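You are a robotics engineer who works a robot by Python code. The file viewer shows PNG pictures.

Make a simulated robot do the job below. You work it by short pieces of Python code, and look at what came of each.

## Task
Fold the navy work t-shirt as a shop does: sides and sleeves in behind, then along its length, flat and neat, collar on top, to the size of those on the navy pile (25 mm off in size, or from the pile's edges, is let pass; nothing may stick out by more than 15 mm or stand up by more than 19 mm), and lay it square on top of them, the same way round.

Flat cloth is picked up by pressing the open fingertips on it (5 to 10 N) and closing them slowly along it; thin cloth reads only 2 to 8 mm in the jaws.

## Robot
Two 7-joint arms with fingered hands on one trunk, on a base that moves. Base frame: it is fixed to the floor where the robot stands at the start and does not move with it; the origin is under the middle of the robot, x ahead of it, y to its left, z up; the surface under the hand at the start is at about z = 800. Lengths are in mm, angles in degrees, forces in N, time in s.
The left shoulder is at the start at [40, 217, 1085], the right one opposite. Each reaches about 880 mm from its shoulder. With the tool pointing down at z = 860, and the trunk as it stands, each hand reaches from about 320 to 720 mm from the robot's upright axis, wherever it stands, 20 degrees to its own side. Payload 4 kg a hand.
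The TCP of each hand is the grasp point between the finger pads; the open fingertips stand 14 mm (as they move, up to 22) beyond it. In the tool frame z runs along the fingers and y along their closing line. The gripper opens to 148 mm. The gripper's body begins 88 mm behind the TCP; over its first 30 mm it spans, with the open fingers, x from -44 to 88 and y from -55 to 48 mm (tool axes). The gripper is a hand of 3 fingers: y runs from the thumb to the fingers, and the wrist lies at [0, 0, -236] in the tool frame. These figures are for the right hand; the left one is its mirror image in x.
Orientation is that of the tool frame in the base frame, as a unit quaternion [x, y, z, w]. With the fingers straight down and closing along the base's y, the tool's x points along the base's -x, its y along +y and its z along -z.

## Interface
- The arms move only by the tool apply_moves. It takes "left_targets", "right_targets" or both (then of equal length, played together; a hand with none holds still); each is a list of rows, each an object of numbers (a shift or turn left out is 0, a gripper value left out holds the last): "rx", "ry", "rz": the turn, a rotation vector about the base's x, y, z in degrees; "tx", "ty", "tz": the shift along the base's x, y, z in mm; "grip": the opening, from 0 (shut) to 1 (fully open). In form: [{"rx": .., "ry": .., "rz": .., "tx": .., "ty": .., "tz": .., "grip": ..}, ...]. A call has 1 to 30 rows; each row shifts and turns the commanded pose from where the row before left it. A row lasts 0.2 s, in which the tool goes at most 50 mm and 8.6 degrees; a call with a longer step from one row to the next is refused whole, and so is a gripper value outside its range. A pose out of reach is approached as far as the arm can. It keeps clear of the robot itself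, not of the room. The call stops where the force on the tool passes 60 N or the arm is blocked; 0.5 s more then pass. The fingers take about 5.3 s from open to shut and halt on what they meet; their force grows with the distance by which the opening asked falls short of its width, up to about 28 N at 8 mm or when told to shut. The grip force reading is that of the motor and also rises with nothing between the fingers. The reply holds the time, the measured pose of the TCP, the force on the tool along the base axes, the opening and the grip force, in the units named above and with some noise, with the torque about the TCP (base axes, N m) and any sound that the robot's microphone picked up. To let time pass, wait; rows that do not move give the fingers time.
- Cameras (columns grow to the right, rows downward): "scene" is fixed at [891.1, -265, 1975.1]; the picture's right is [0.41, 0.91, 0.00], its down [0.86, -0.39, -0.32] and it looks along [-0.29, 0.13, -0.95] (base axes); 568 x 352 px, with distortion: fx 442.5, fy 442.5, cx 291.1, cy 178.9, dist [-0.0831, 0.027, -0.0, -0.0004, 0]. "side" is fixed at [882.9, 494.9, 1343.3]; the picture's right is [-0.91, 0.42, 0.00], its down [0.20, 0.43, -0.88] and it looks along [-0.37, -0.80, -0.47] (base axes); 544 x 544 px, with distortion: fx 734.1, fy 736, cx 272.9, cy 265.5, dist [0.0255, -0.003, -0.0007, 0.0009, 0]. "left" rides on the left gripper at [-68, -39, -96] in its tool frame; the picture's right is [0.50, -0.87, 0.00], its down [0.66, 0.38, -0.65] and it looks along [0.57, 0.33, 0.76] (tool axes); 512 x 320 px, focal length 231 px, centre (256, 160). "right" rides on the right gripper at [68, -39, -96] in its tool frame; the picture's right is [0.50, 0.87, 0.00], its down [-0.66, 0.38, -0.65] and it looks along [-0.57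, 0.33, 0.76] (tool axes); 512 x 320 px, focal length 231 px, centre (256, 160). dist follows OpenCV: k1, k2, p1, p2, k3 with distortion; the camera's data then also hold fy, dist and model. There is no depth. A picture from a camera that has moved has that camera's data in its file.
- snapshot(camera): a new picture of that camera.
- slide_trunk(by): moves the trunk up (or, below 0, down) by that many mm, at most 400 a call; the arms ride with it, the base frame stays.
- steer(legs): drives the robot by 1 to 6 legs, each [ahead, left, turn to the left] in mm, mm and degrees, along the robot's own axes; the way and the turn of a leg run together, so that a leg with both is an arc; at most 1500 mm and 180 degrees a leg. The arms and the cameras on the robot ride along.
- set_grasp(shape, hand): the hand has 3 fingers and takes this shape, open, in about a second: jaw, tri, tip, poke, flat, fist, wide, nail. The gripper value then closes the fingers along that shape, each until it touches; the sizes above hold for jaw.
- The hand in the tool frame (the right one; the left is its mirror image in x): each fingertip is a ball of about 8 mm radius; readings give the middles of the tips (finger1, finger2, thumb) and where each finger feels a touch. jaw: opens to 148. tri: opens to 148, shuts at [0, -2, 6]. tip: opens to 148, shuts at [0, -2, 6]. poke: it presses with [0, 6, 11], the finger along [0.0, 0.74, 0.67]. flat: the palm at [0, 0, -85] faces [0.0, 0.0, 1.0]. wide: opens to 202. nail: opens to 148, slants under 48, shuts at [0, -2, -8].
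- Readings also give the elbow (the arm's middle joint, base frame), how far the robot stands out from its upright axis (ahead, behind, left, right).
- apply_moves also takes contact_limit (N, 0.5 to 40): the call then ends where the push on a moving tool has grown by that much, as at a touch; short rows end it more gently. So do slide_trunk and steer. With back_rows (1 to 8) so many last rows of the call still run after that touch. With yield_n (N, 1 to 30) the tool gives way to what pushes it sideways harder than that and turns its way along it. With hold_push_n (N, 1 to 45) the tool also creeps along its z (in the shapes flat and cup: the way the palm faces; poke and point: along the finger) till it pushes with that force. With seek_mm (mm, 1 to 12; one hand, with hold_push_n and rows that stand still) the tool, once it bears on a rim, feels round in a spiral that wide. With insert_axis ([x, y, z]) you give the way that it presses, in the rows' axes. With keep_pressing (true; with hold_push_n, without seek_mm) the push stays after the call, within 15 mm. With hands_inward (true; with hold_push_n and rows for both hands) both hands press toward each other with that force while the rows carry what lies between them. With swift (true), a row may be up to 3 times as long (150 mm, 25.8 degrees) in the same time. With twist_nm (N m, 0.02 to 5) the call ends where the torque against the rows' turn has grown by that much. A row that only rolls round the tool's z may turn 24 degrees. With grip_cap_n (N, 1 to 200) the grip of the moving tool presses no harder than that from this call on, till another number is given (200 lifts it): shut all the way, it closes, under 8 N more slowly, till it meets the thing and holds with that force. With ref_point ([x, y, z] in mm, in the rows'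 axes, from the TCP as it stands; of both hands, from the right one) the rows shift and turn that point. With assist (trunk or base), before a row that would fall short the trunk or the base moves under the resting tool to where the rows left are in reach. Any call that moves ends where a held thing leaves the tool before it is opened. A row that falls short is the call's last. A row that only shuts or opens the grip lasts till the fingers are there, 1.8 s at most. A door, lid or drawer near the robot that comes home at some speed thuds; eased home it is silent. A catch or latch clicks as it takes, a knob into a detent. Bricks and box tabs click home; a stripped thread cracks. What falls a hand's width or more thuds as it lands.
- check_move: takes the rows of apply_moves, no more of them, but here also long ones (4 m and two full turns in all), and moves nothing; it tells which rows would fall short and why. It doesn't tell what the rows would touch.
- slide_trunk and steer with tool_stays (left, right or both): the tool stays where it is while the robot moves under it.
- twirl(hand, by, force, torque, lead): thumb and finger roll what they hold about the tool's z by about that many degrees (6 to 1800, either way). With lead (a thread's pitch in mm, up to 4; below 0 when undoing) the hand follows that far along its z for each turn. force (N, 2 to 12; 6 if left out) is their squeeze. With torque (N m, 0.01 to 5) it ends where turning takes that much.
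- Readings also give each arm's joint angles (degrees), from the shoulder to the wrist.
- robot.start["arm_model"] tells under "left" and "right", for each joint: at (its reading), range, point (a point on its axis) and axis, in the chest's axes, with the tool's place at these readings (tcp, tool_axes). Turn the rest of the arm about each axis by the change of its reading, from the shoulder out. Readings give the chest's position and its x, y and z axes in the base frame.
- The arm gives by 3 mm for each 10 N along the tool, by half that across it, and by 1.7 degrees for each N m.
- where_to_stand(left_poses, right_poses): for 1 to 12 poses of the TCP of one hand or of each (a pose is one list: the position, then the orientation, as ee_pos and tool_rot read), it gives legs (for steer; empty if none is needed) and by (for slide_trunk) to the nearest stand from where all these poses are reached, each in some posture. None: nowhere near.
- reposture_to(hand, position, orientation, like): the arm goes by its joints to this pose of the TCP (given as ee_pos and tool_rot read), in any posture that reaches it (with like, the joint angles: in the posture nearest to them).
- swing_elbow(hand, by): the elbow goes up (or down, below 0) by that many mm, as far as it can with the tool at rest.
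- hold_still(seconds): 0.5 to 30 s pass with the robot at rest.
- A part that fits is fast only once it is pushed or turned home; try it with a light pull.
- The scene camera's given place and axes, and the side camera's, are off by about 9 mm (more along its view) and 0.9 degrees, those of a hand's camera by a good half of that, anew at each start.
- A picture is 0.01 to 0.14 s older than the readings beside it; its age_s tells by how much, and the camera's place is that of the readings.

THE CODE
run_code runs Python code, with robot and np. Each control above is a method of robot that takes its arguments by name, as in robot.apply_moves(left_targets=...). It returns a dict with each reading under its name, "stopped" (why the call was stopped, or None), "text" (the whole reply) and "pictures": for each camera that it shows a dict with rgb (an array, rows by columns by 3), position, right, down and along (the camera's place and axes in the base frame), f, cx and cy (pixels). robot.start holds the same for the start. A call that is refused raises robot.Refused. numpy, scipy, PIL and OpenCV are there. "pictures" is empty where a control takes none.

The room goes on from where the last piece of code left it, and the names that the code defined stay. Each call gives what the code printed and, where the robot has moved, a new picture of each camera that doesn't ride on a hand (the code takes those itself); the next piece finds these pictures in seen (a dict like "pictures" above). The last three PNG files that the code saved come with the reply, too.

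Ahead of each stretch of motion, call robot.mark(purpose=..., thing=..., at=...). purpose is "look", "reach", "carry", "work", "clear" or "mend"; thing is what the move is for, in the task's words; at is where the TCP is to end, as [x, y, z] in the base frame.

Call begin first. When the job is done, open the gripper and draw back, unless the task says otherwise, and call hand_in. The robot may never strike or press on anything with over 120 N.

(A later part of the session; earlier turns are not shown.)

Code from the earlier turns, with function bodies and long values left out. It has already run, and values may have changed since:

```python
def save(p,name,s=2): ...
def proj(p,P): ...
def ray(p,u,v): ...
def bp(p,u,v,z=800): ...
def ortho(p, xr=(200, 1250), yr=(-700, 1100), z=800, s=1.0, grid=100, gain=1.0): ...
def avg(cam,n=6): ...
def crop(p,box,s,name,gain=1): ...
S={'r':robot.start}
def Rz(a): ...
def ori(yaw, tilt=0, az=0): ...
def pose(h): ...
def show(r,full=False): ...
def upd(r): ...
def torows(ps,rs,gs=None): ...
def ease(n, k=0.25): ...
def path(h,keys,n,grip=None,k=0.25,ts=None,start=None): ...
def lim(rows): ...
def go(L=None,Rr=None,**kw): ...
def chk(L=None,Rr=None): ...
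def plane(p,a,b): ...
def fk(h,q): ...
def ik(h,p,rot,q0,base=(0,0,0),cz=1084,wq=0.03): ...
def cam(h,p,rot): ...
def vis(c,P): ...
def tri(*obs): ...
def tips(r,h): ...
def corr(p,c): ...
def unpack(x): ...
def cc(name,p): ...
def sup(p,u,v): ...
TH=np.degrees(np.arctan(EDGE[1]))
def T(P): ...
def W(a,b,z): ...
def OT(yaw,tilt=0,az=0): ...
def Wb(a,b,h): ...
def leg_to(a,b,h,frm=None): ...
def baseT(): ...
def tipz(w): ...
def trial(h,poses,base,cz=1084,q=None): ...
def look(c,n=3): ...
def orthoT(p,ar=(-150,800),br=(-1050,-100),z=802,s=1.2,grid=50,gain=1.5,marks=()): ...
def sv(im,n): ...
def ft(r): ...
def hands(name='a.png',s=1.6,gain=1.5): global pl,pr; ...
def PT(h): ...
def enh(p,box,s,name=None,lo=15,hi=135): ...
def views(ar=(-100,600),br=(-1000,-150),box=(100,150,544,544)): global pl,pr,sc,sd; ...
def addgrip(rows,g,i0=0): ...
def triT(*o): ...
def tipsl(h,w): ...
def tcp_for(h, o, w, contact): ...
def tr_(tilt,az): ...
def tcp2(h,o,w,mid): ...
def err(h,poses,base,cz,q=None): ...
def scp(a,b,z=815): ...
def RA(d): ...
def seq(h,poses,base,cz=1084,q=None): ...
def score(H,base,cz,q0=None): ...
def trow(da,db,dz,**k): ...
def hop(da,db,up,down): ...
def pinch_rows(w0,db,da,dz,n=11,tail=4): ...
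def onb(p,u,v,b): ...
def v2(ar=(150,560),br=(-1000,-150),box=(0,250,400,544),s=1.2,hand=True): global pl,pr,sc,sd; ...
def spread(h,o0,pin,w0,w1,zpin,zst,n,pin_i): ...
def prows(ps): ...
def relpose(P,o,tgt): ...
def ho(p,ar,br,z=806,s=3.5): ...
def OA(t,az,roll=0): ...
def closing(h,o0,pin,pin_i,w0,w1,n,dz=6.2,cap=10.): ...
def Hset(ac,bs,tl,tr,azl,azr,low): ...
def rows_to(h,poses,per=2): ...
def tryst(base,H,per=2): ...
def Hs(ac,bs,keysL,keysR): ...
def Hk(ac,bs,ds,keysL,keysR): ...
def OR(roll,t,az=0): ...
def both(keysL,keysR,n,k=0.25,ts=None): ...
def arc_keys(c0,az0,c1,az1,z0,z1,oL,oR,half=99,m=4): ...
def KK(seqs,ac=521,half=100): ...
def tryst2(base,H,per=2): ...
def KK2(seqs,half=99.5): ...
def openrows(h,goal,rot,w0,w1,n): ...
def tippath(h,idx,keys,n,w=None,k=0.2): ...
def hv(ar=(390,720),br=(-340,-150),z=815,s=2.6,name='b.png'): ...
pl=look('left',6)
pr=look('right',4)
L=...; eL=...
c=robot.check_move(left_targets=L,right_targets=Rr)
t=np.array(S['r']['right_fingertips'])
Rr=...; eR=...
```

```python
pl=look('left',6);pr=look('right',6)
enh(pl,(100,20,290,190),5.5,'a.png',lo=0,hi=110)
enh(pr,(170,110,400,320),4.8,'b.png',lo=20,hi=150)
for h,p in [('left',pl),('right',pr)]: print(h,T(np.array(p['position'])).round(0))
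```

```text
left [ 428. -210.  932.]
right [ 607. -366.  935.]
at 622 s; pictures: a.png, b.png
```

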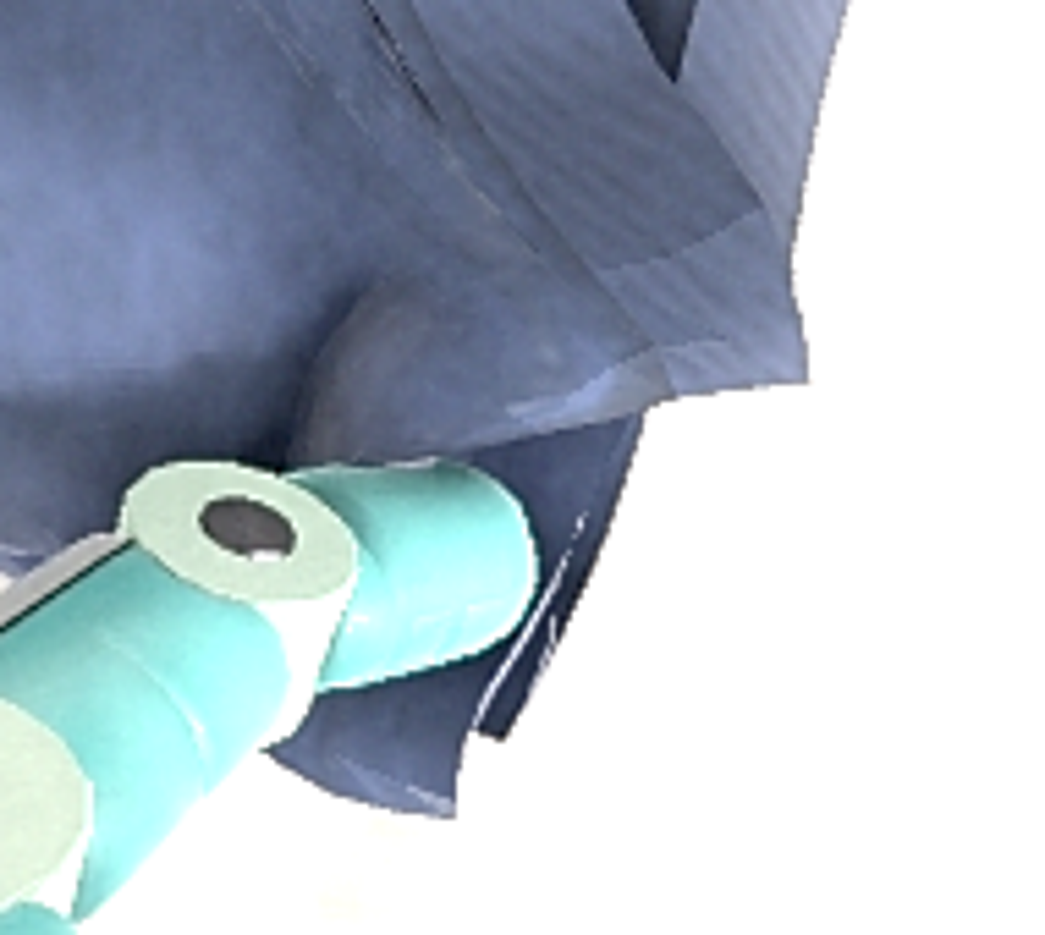

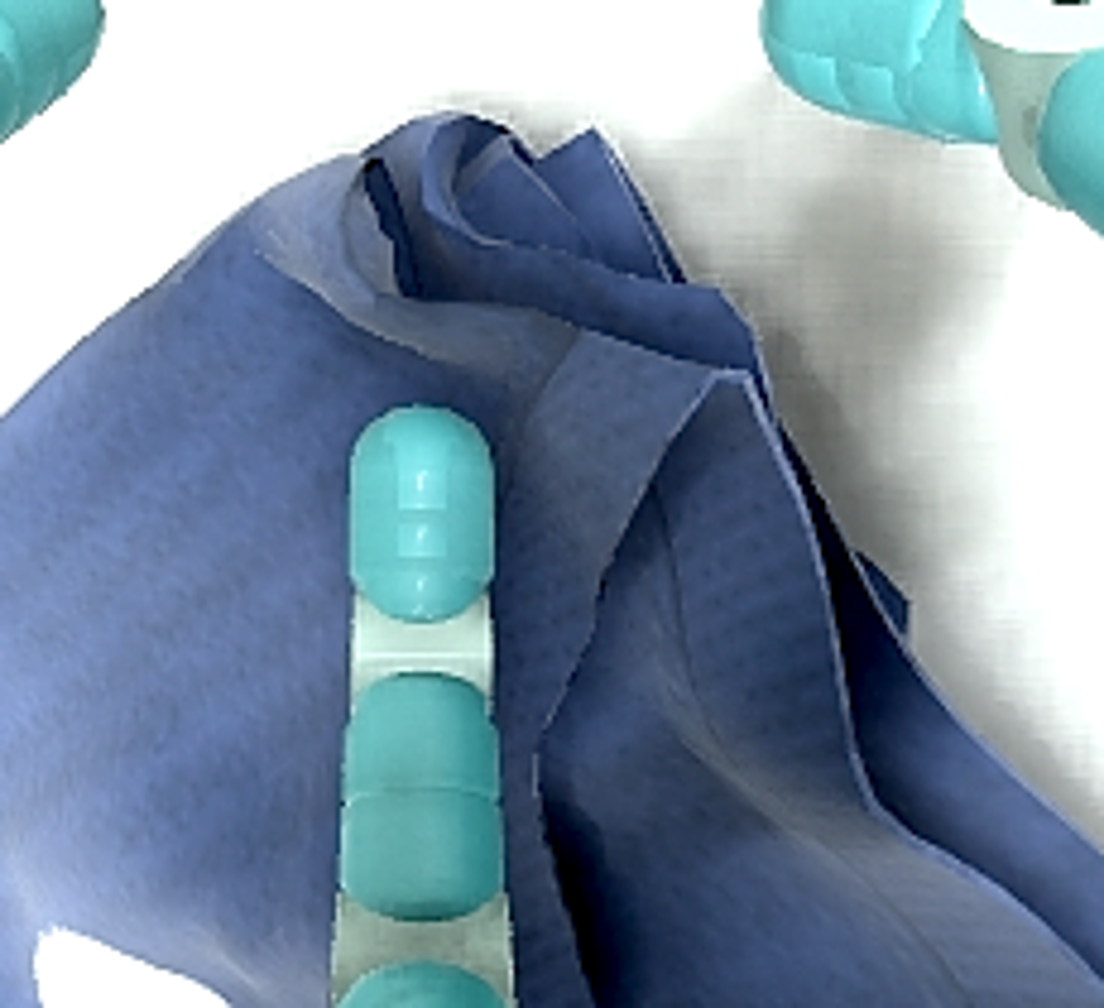

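```python
L,eL=tippath('left',0,[((426,-284,826),OR(-15,41,-26)),((414,-290,832),OR(-15,41,-27)),((404,-288,848),OR(-15,41,-27))],10)
c=robot.check_move(left_targets=L);print(lim(L),c['text'][:220])
if 'every row is in reach' in c['text']:
    robot.mark(purpose='work',thing='navy work t-shirt',at=[float(x) for x in eL[0]])
    r=go(L,None)
    for h in ['left','right']: print(h,[T(p).round(0) for p in tips(S['r'],h)])
    v2(ar=(350,760),br=(-400,100),s=1.6,box=None);enh(pl,(100,0,330,200),4.6,'b.png',lo=0,hi=120)
```

```text
(np.float64(6.3), np.float64(1.2)) every row is in reach
left fingertips at the last pose, as now bent (base frame): [[773.0, 153.0, 848.0], [745.0, 87.0, 864.0], [802.0, 114.0, 902.0]]
t 624.2 stopped None
  left [769.0, 120.7, 875.7] zyx [ 67.8  13.2 -48. ] F [-4.6, 3.1, 2.7] w 68.3 gf 0.1 elb [401.0, 398.0, 1013.0]
  right [1008.8, 157.6, 850.3] zyx [ 98.5   2.2 -46.1] F [-2.1, -2.9, 5.2] w 69.3 gf 0.1 elb [618.0, -30.0, 1075.0]
  base [115.3, 125.7, 28.3] chest [120.1, 125.2, 1082.4] out [850.0, 280.0, 280.0, 460.0]
left [array([ 403., -288.,  848.]), array([ 369., -352.,  864.]), array([ 429., -330.,  902.])]
right [array([ 631., -345.,  833.]), array([ 627., -271.,  830.]), array([ 673., -305.,  878.])]
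at 624 s; pictures: scene, side, a.png, c.png, b.png
```

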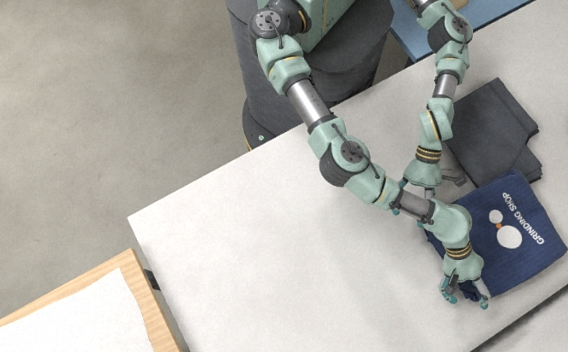

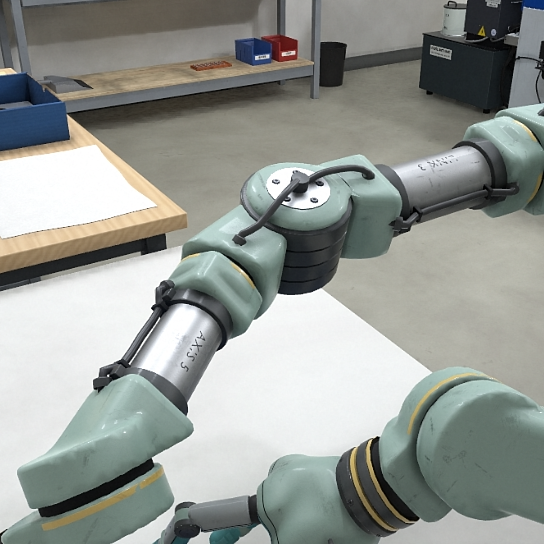

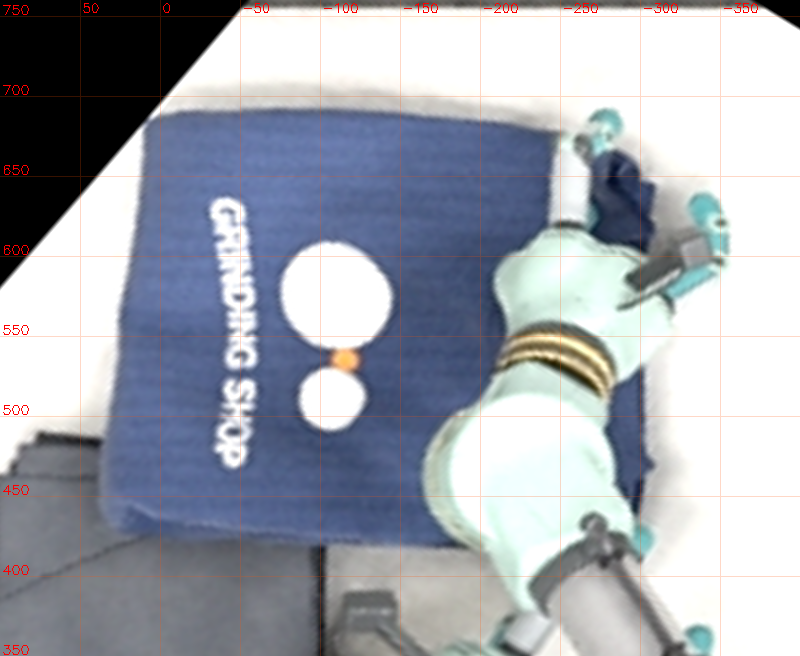

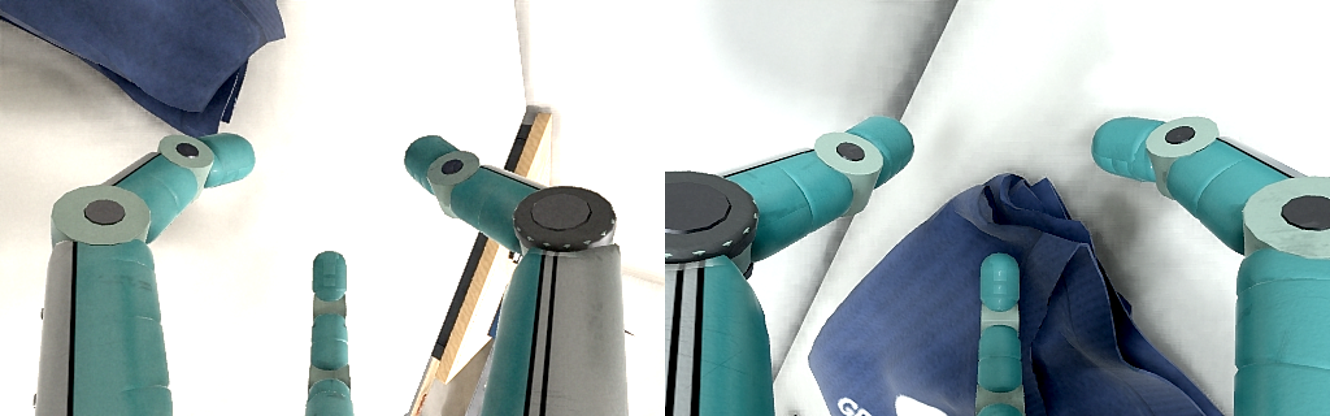

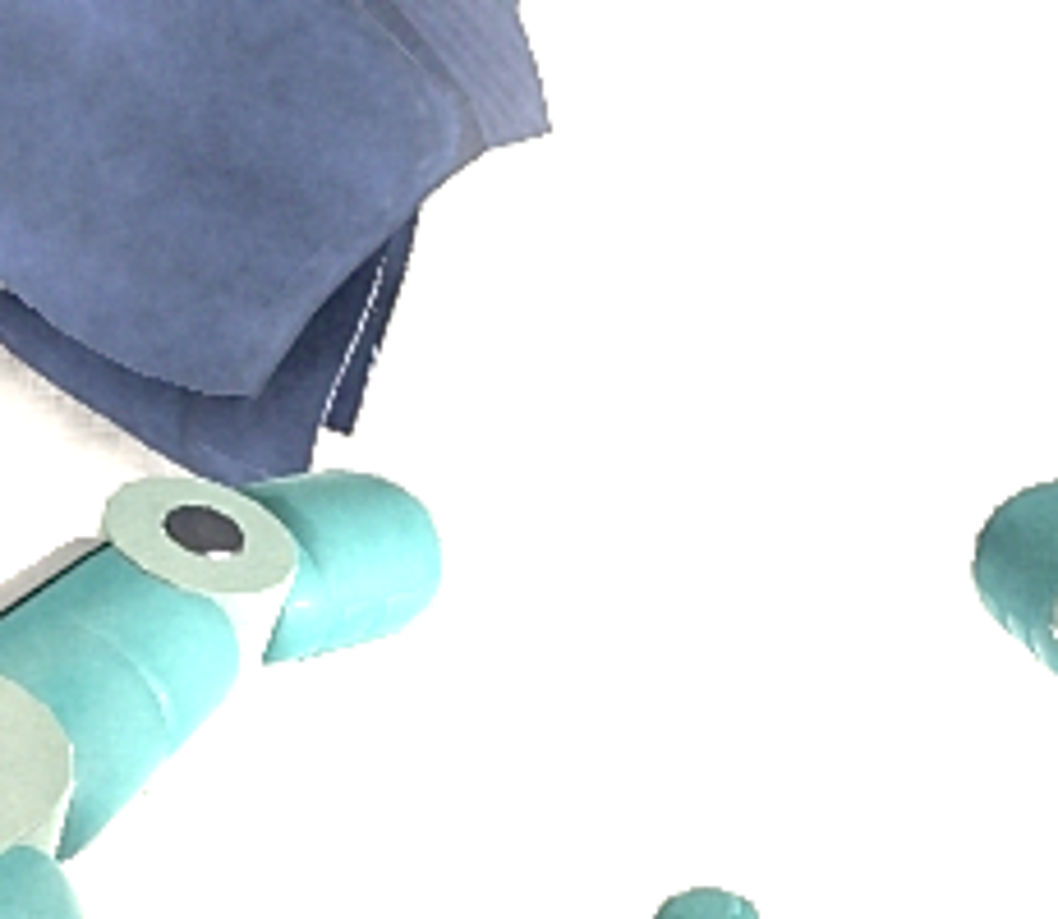

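```python
for a1,a2,tl in [(660,672,48),(656,667,48),(652,662,48),(648,657,48)]:
    Rr,eR=tippath('right',1,[((636,-256,827),OR(-2,47,5)),((a1-12,-260,823),OR(-2,tl,6)),((a1,-287,823),OR(-2,tl,5)),((a2,-325,822),OR(-2,tl,4))],16)
    c=robot.check_move(right_targets=Rr);print(a1,lim(Rr),c['text'][:160])
    if 'every row is in reach' in c['text']: break
if 'every row is in reach' in c['text']:
    robot.mark(purpose='work',thing='navy work t-shirt',at=[float(x) for x in eR[0]])
    r=go(None,Rr)
    for h in ['right']: print(h,[T(p).round(0) for p in tips(S['r'],h)])
    v2(ar=(350,760),br=(-400,100),s=1.6,box=None);hv(br=(-370,-180),z=810)
```

```text
660 (np.float64(8.3), np.float64(0.8)) right hand would fall short: row 13 (row 13: the arm is stretched; short by 8.0 mm and 0.0 degrees; the last pose is in reach with the trunk moved by -50.0 mm; 
656 (np.float64(7.7), np.float64(1.0)) every row is in reach
right fingertips at the last pose, as now bent (base frame): [[1051.0, 69.0, 825.0], [1039.0, 142.0, 822.0], [1087.0, 114.0, 871.0]]
t 628.2 stopped None
  left [769.3, 120.7, 875.7] zyx [ 67.8  13.2 -48. ] F [-3.9, 3.1, 3.1] w 68.3 gf 0.0 elb [401.0, 398.0, 1013.0]
  right [1056.9, 108.7, 842.1] zyx [ 99.4   2.3 -47.8] F [-2.0, -3.1, 5.7] w 69.6 gf 0.0 elb [611.0, 9.0, 1042.0]
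  base [115.3, 125.7, 28.3] chest [120.2, 125.1, 1082.4] out [870.0, 280.0, 280.0, 530.0]
right [array([ 675., -399.,  824.]), array([ 669., -325.,  820.]), array([ 715., -358.,  871.])]
at 628 s; pictures: scene, side, a.png, c.png, b.png
```

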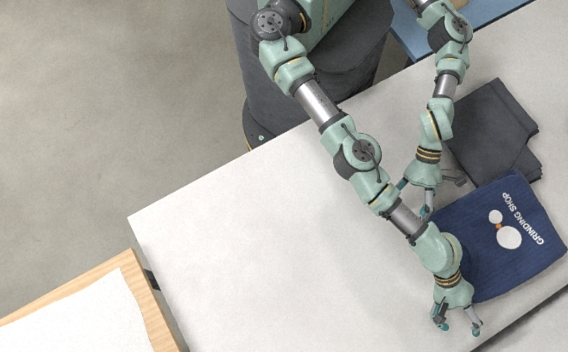

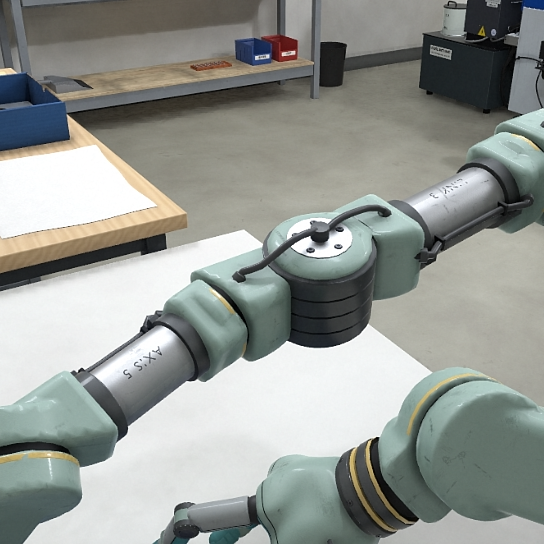

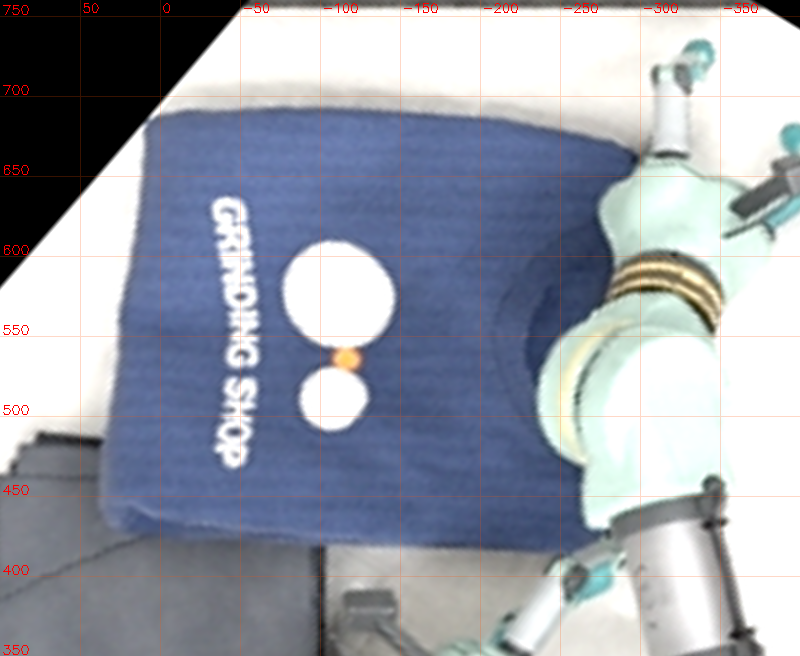

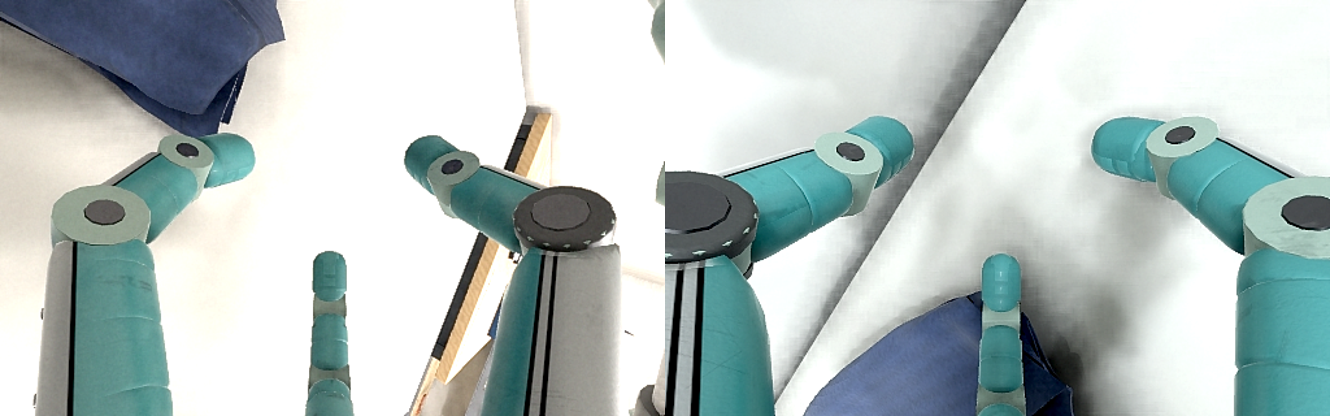

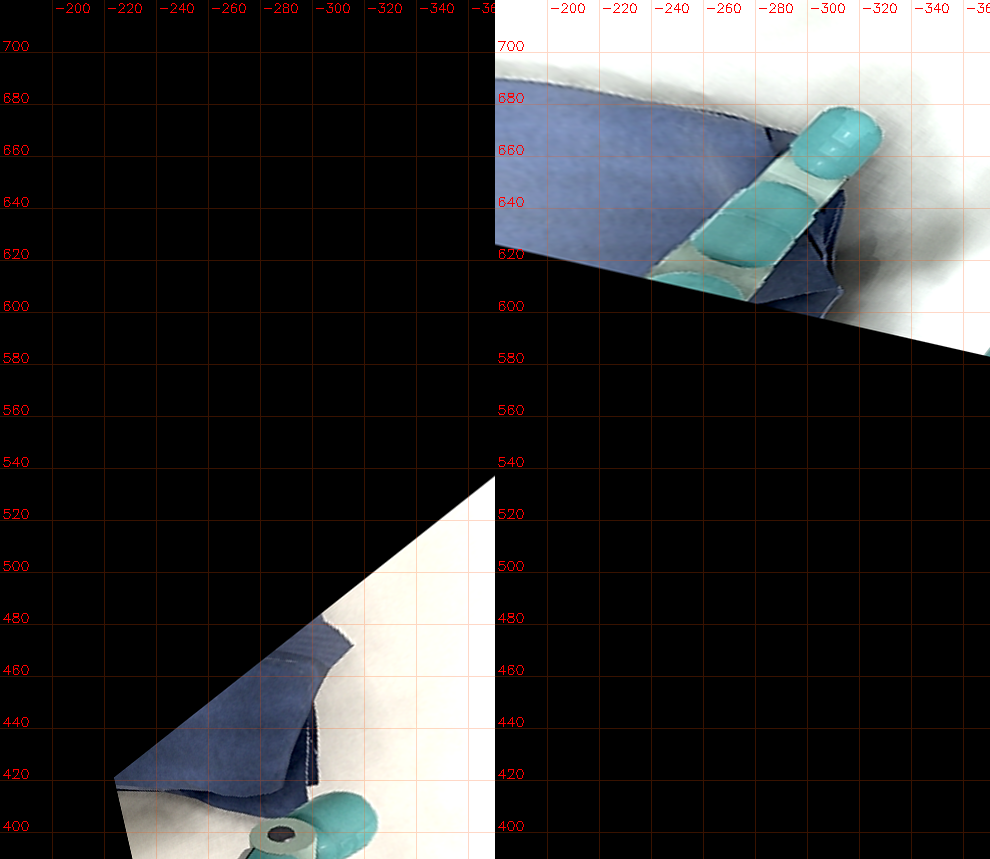

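```python
L=path('left',[(W(385,-300,925),OA(44,-18)),(W(400,-160,990),OA(40,0))],14)
Rr=path('right',[(W(660,-385,885),OR(0,47,2)),(W(520,-490,970),OA(40,0))],14)
c=robot.check_move(left_targets=L,right_targets=Rr);print(lim(L),lim(Rr),c['text'][:220])
if 'every row is in reach' in c['text']:
    robot.mark(purpose='clear',thing='navy work t-shirt',at=[float(x) for x in W(400,-160,990)])
    r=go(L,Rr)
    v2(ar=(350,760),br=(-400,100),s=1.6,box=None);hv(br=(-370,-180),z=810)
```

```text
(np.float64(24.7), np.float64(4.2)) (np.float64(23.1), np.float64(1.0)) every row is in reach
left fingertips at the last pose, as now bent (base frame): [[741.0, 316.0, 972.0], [748.0, 242.0, 971.0], [793.0, 284.0, 1012.0]]
right fingertips at the last pose, as now bent (base frame): [[897.
t 632.3 stopped None
  left [756.8, 280.8, 990.0] zyx [ 95.3  -0.1 -39.9] F [-2.6, 2.4, 4.1] w 68.3 gf 0.0 elb [390.0, 448.0, 1142.0]
  right [905.1, -37.4, 970.7] zyx [ 95.9  -0.2 -40. ] F [-1.9, -3.2, 5.1] w 69.6 gf 0.1 elb [550.0, -250.0, 1148.0]
  base [115.3, 125.7, 28.3] chest [119.6, 124.3, 1082.7] out [690.0, 280.0, 280.0, 610.0]
at 632 s; pictures: scene, side, a.png, c.png, b.png
```

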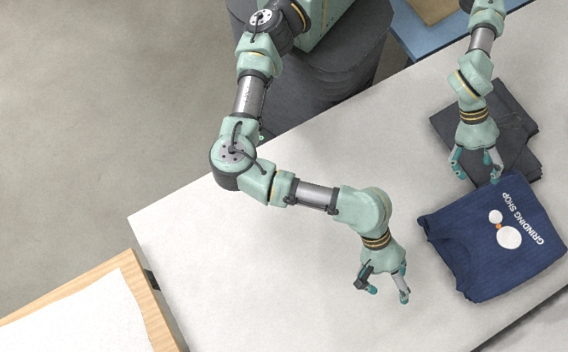

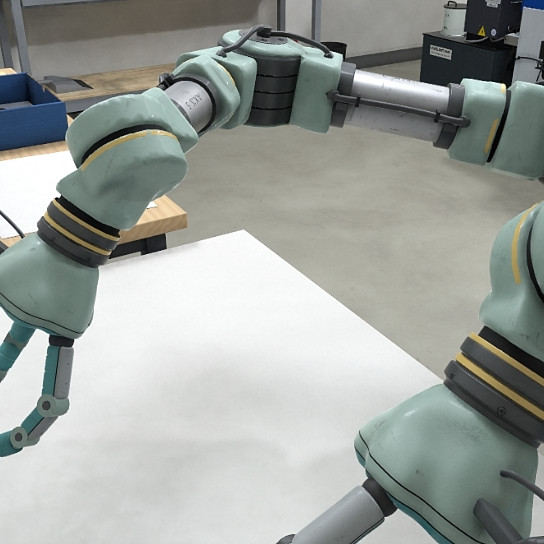

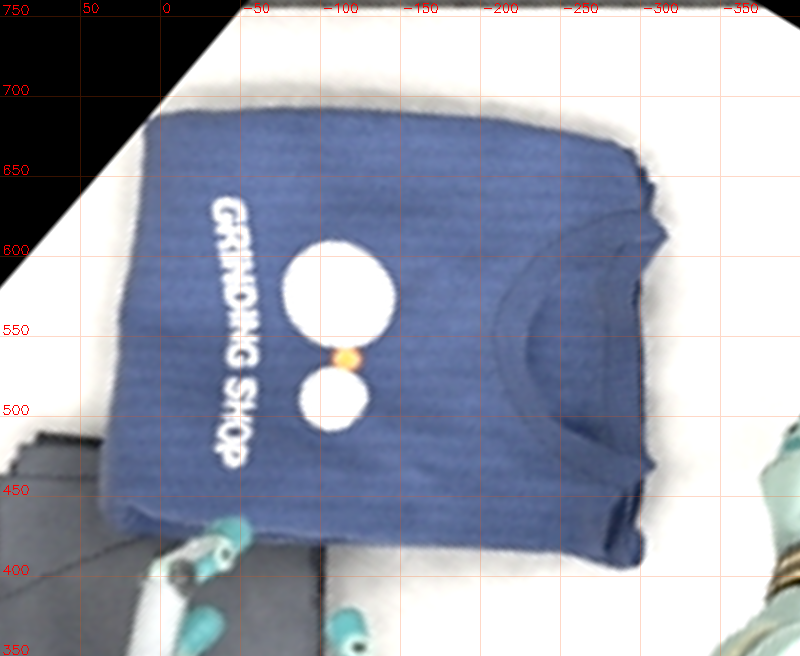

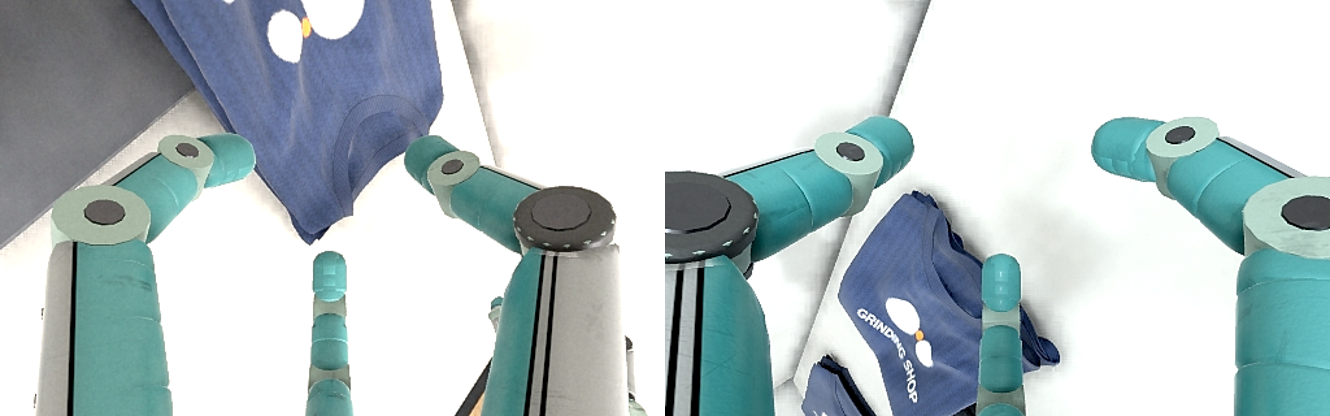

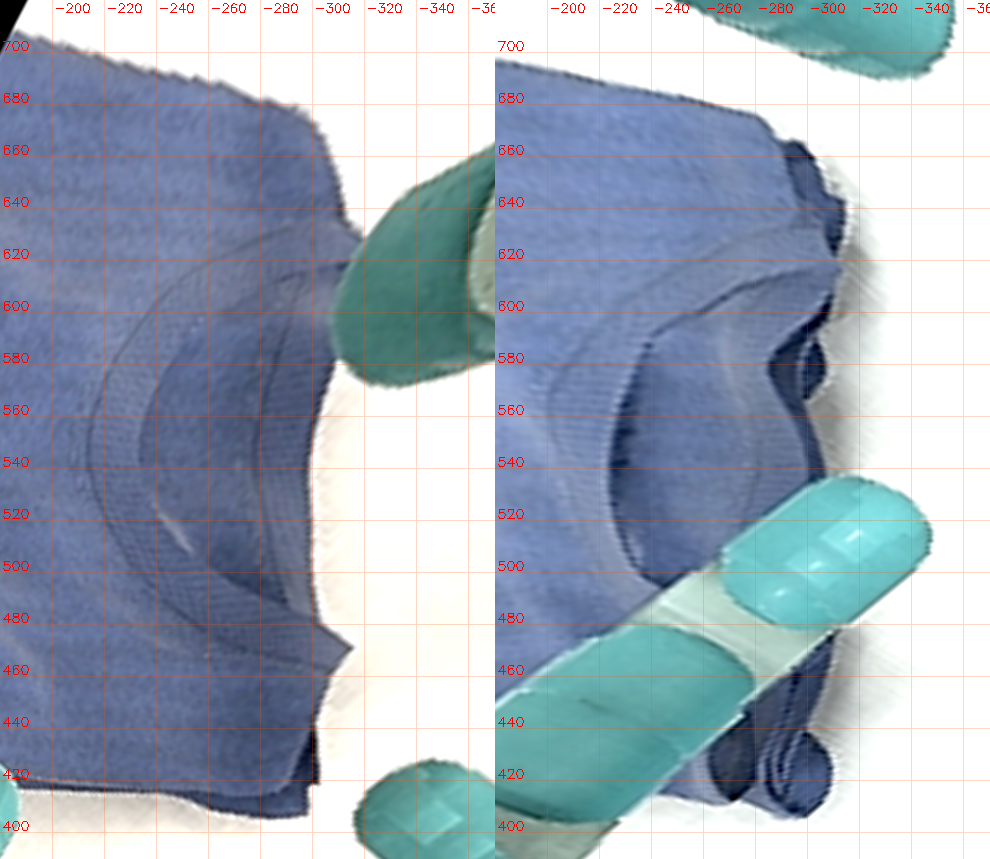

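```python
sc=look('scene',8);pl=look('left',6);pr=look('right',6)
def grid_enh(p,box,s,name,lo=10,hi=170,step=10):
    im=np.ascontiguousarray(enh(p,box,s,lo=lo,hi=hi))
    import cv2
    for u in range((box[0]//step+1)*step,box[2],step):
        x=int((u-box[0]+0.5)*s);cv2.line(im,(x,0),(x,8),(255,0,0),1)
        if u%(2*step)==0: cv2.putText(im,str(u),(x-12,20),0,0.4,(255,0,0),1)
    for v in range((box[1]//step+1)*step,box[3],step):
        y=int((v-box[1]+0.5)*s);cv2.line(im,(0,y),(8,y),(255,0,0),1)
        if v%(2*step)==0: cv2.putText(im,str(v),(10,y+4),0,0.4,(255,0,0),1)
    if name: sv(im,name)
    return im
grid_enh(pl,(190,40,360,200),6,'a.png',hi=190)
grid_enh(pr,(150,135,320,305),6,'b.png',lo=20,hi=200)
grid_enh(sc,(405,190,515,315),8,'c.png',hi=170)
for h,p in [('left',pl),('right',pr),('sc',sc)]: print(h,T(np.array(p['position'])).round(0))
```

```text
left [ 371.  -89. 1088.]
right [ 491. -551. 1056.]
sc [ 483. -716. 1975.]
at 632 s; pictures: a.png, b.png, c.png
```

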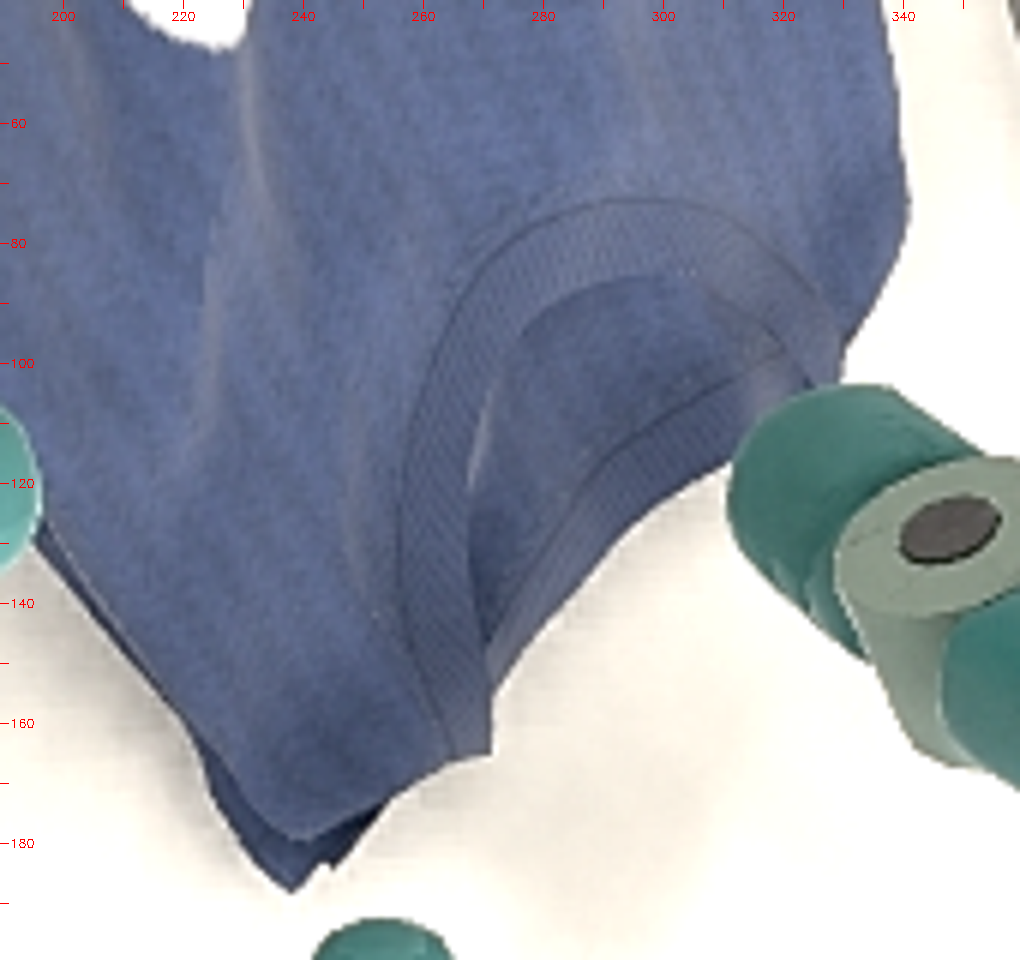

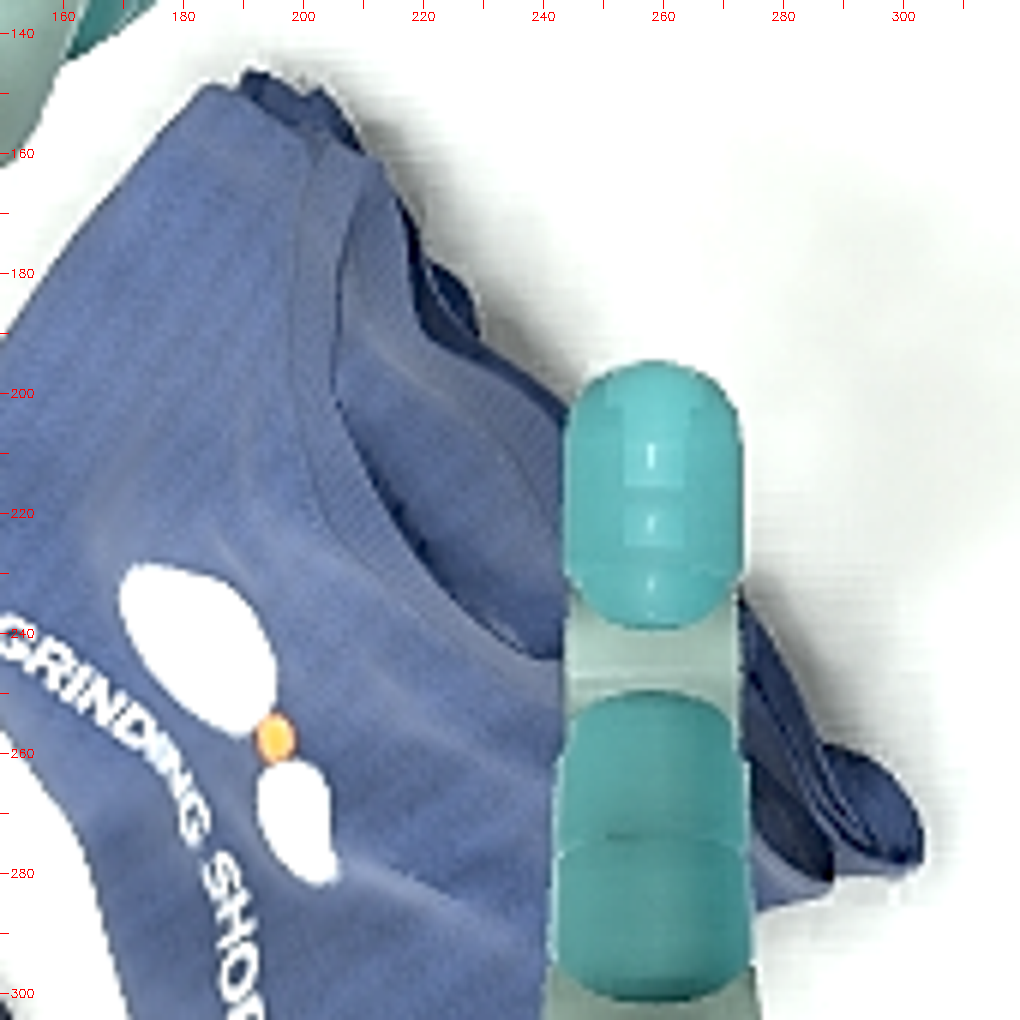

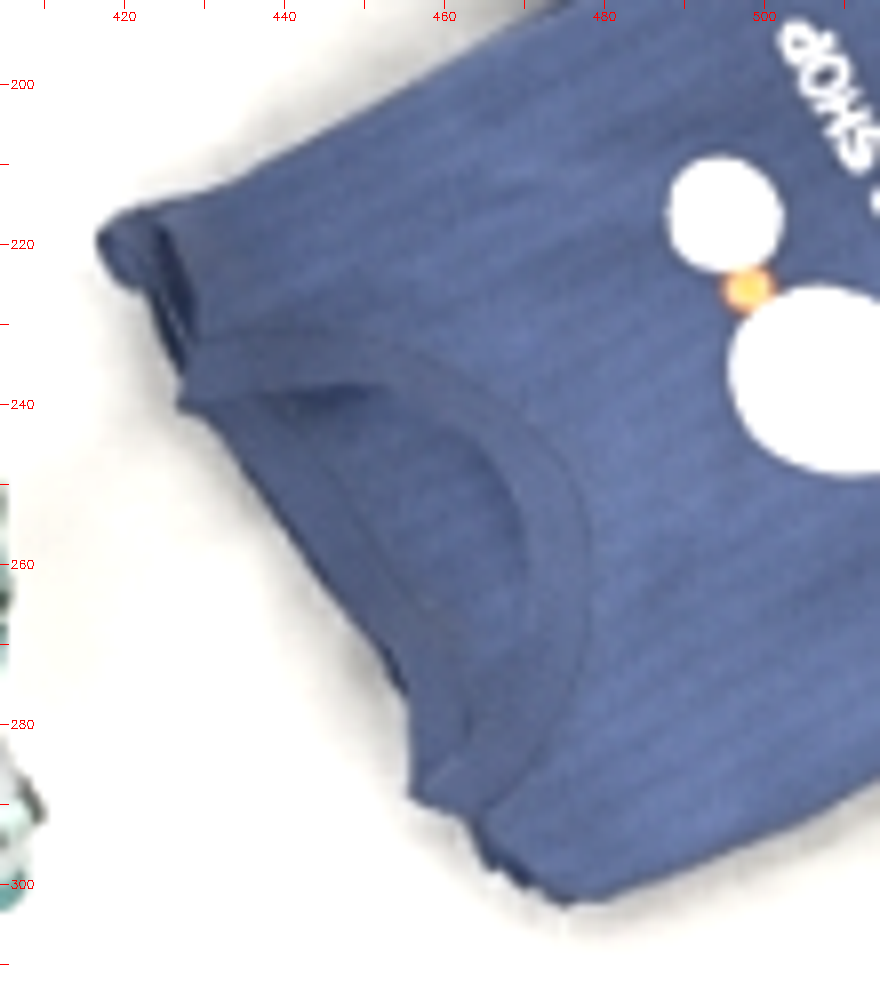

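```python
def orange(p):
    im=p['rgb'].astype(float);m=(im[...,0]-im[...,2]>45)&(im[...,0]>im[...,1]+15);
    from scipy import ndimage as ni
    lb,n=ni.label(m);return [(round(float(ni.center_of_mass(lb==i)[1]),1),round(float(ni.center_of_mass(lb==i)[0]),1),int((lb==i).sum())) for i in range(1,n+1) if (lb==i).sum()>6]
print(orange(pl)[:6],orange(pr)[:6])
print('dot',triT((pr,195.3,257.5),(pl,235.5,21)),triT((sc,498,225.5),(pl,235.5,21)))
print('near sh',triT((pl,240,179.5),(sc,424.5,218.5)),triT((pl,240,179.5),(pr,277,274)))
print('near neck',triT((pl,271,165),(sc,426.5,240)))
print('far neck',triT((pr,211,161),(sc,456,289)))
print('far sh',triT((pl,341,76),(pr,185,149)),triT((pl,341,76),(sc,478,302)))
print('far collar base',triT((pl,329,99),(pr,202.5,157)),triT((pl,329,99),(sc,463.5,291.5)))
print('hem near corner',triT((pl,238,188),(pr,297,279)),triT((pl,245,184),(pr,292,259)))
def curvetri(p1,pts1,p2,pts2):
    from scipy.interpolate import interp1d
    pts2=np.array(pts2,float);d=np.r_[0,np.cumsum(np.linalg.norm(np.diff(pts2,axis=0),axis=1))];q=interp1d(d,pts2,axis=0,kind='quadratic')(np.linspace(0,d[-1],300))
    for uv in pts1:
        best=None
        for z in np.arange(800,850,0.5):
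            X=bp(p1,*uv,z);u=np.array(proj(p2,X)).ravel()[:2];e=np.linalg.norm(q-u,axis=1).min()
            if best is None or e<best[0]: best=(e,T(X).round(0))
        print(uv,best[1],round(best[0],1))
print('front neckline');curvetri(pl,[(268,115),(272,102),(278,92),(290,86.5),(303,86),(314,91)],pr,[(209,163),(206.5,175),(205.5,190),(205.5,201),(211,211),(220,225),(229,237),(238,244)])
print('back collar edge');curvetri(pl,[(284,138),(292,129),(300,122),(310,117)],pr,[(213,163),(217,174),(219,188),(224,192),(234,197),(243,205)])
```

```text
[(235.3, 20.4, 96), (366.9, 314.3, 55)] [(195.4, 257.5, 40)]
dot (array([ 537.5, -121.4,  818.6]), [0.2, 0.2]) (array([ 534.3, -122.2,  820.8]), [1.7, 1.7])
near sh (array([ 416. , -283.2,  817. ]), [0.6, 0.6]) (array([ 424.2, -278.1,  821.5]), [8.6, 8.6])
near neck (array([ 467.6, -310.8,  813.8]), [1.7, 1.7])
far neck (array([ 611. , -324.2,  825.4]), [2.4, 2.4])
far sh (array([ 668.5, -291.1,  817.3]), [0.5, 0.5]) (array([ 666.1, -290.3,  818.3]), [0.5, 0.5])
far collar base (array([ 631.4, -308.8,  814.2]), [3.3, 3.3]) (array([ 625.4, -306.4,  815.9]), [0.1, 0.1])
hem near corner (array([ 408.6, -292.8,  813.5]), [2.3, 2.3]) (array([ 426.8, -303. ,  804.8]), [7.3, 7.3])
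front neckline
(268, 115) [ 509. -241.  818.] 0.1
(272, 102) [ 527. -233.  814.] 0.1
(278, 92) [ 547. -230.  810.] 0.2
(290, 86.5) [ 568. -237.  812.] 0.1
(303, 86) [ 586. -249.  818.] 0.1
(314, 91) [ 603. -272.  816.] 0.0
back collar edge
(284, 138) [ 520. -303.  801.] 12.3
(292, 129) [ 539. -298.  806.] 0.1
(300, 122) [ 556. -298.  810.] 0.2
(310, 117) [ 571. -299.  820.] 0.1
at 632 s; pictures: none, as the robot has not moved
```

```python
def P7(p,o): return [float(x) for x in W(*p)]+[float(x) for x in o.as_quat()]
def stand_of(r):
    x,y,t=S['r']['robot x, y, heading']
    for l in r.get('legs') or []:
        th=np.radians(l[2]);Vm=np.eye(2) if abs(th)<1e-6 else np.array([[np.sin(th),-(1-np.cos(th))],[1-np.cos(th),np.sin(th)]])/th
        d=Rz(t).apply(np.r_[Vm@np.array(l[:2]),0]);x+=d[0];y+=d[1];t+=l[2]
    return T(np.array([x,y,0]))[:2].round(0),round(t-TH,1),r.get('by')
for ps in [[((533,430,865),OA(45,35))],[((533,480,865),OA(45,40))],[((530,520,865),OA(50,45))],[((528,585,865),OA(65,50))],[((528,585,865),OA(80,50))],[((540,440,850),OA(30,40))]]:
    r=robot.where_to_stand(left_poses=[P7(*p) for p in ps]);print(ps[0][0],r['text'][:200].replace('\n',' | '));
    if r.get('legs') is not None: print('   ',stand_of(r))
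```

```text
(533, 430, 865) legs: None | by: None
(533, 480, 865) legs: None | by: None
(530, 520, 865) legs: None | by: None
(528, 585, 865) legs: None | by: None
(528, 585, 865) legs: None | by: None
(540, 440, 850) legs: None | by: None
at 632 s; pictures: scene, side
```

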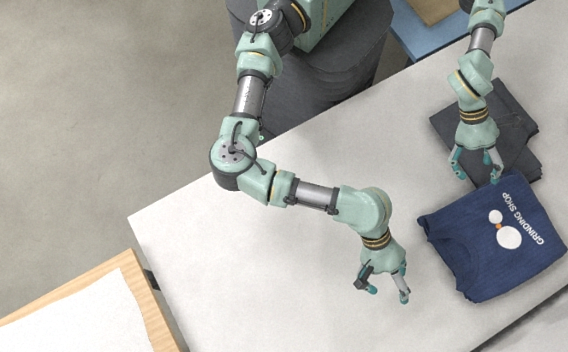

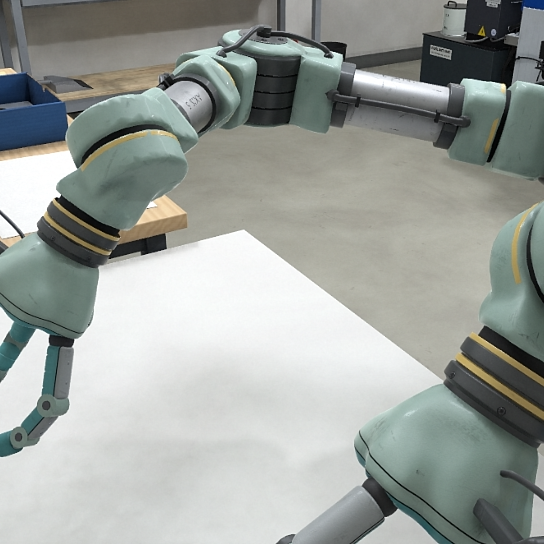

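```python
L=path('left',[(W(440,-70,985),OA(44,2))],12,grip=56/148)
Rr=path('right',[(W(350,-500,990),OA(25,-10)),(W(190,-470,1000),OA(12,-20))],12)
c=robot.check_move(left_targets=L,right_targets=Rr);print(lim(L),lim(Rr),c['text'][:220])
if 'every row is in reach' in c['text']:
    robot.mark(purpose='reach',thing='navy work t-shirt',at=[float(x) for x in W(559,10,830)])
    r=go(L,Rr)
    lg=leg_to(-253,-238,-35);print(lg)
    r=upd(robot.steer(legs=[lg],tool_stays='left'));show(r);print(baseT(),PT('left'),PT('right'),r['left_joint angles'])
    v2(ar=(350,760),br=(-400,100),s=1.6,box=None)
```

```text
(np.float64(9.9), np.float64(0.5)) (np.float64(33.5), np.float64(3.6)) every row is in reach
left fingertips at the last pose, as now bent (base frame): [[772.0, 409.0, 966.0], [781.0, 335.0, 965.0], [822.0, 378.0, 1010.0]]
right fingertips at the last pose, as now bent (base frame): [[550.
t 635.2 stopped None
  left [787.5, 373.0, 985.2] zyx [ 97.6  -0.2 -44.2] F [-2.7, 2.2, 4.5] w 55.4 gf 0.1 elb [377.0, 486.0, 1123.0]
  right [577.5, -48.5, 1000.4] zyx [ 75.2  -0.  -12. ] F [-0.7, -1.1, 2.9] w 69.6 gf 0.1 elb [494.0, -307.0, 1173.0]
  base [115.3, 125.7, 28.3] chest [118.9, 124.5, 1081.9] out [750.0, 280.0, 280.0, 630.0]
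[-1.087901265882549, 14.4506168724305, -57.727389055708485]
t 643.8 stopped None
  left [786.6, 374.0, 984.8] zyx [ 97.7   0.1 -44. ] F [2.0, 1.8, 7.4] w 55.4 gf 0.0 elb [485.0, 591.0, 1098.0]
  right [216.1, -345.2, 1000.9] zyx [ 17.6   0.1 -12.1] F [-1.4, 0.2, 2.7] w 69.6 gf 0.0 elb [-48.0, -414.0, 1174.0]
  base [112.5, 136.4, -29.3] chest [115.9, 136.7, 1083.3] out [510.0, 280.0, 640.0, 630.0]
[-255.2 -241.   -34.9] [438.79541413 -69.94071253 984.8       ] [-198.84782078 -730.34210182 1000.9       ] [102.0, 84.7, -88.2, 120.9, -157.1, 105.3, 37.6]
at 644 s; pictures: scene, side, a.png, c.png
```

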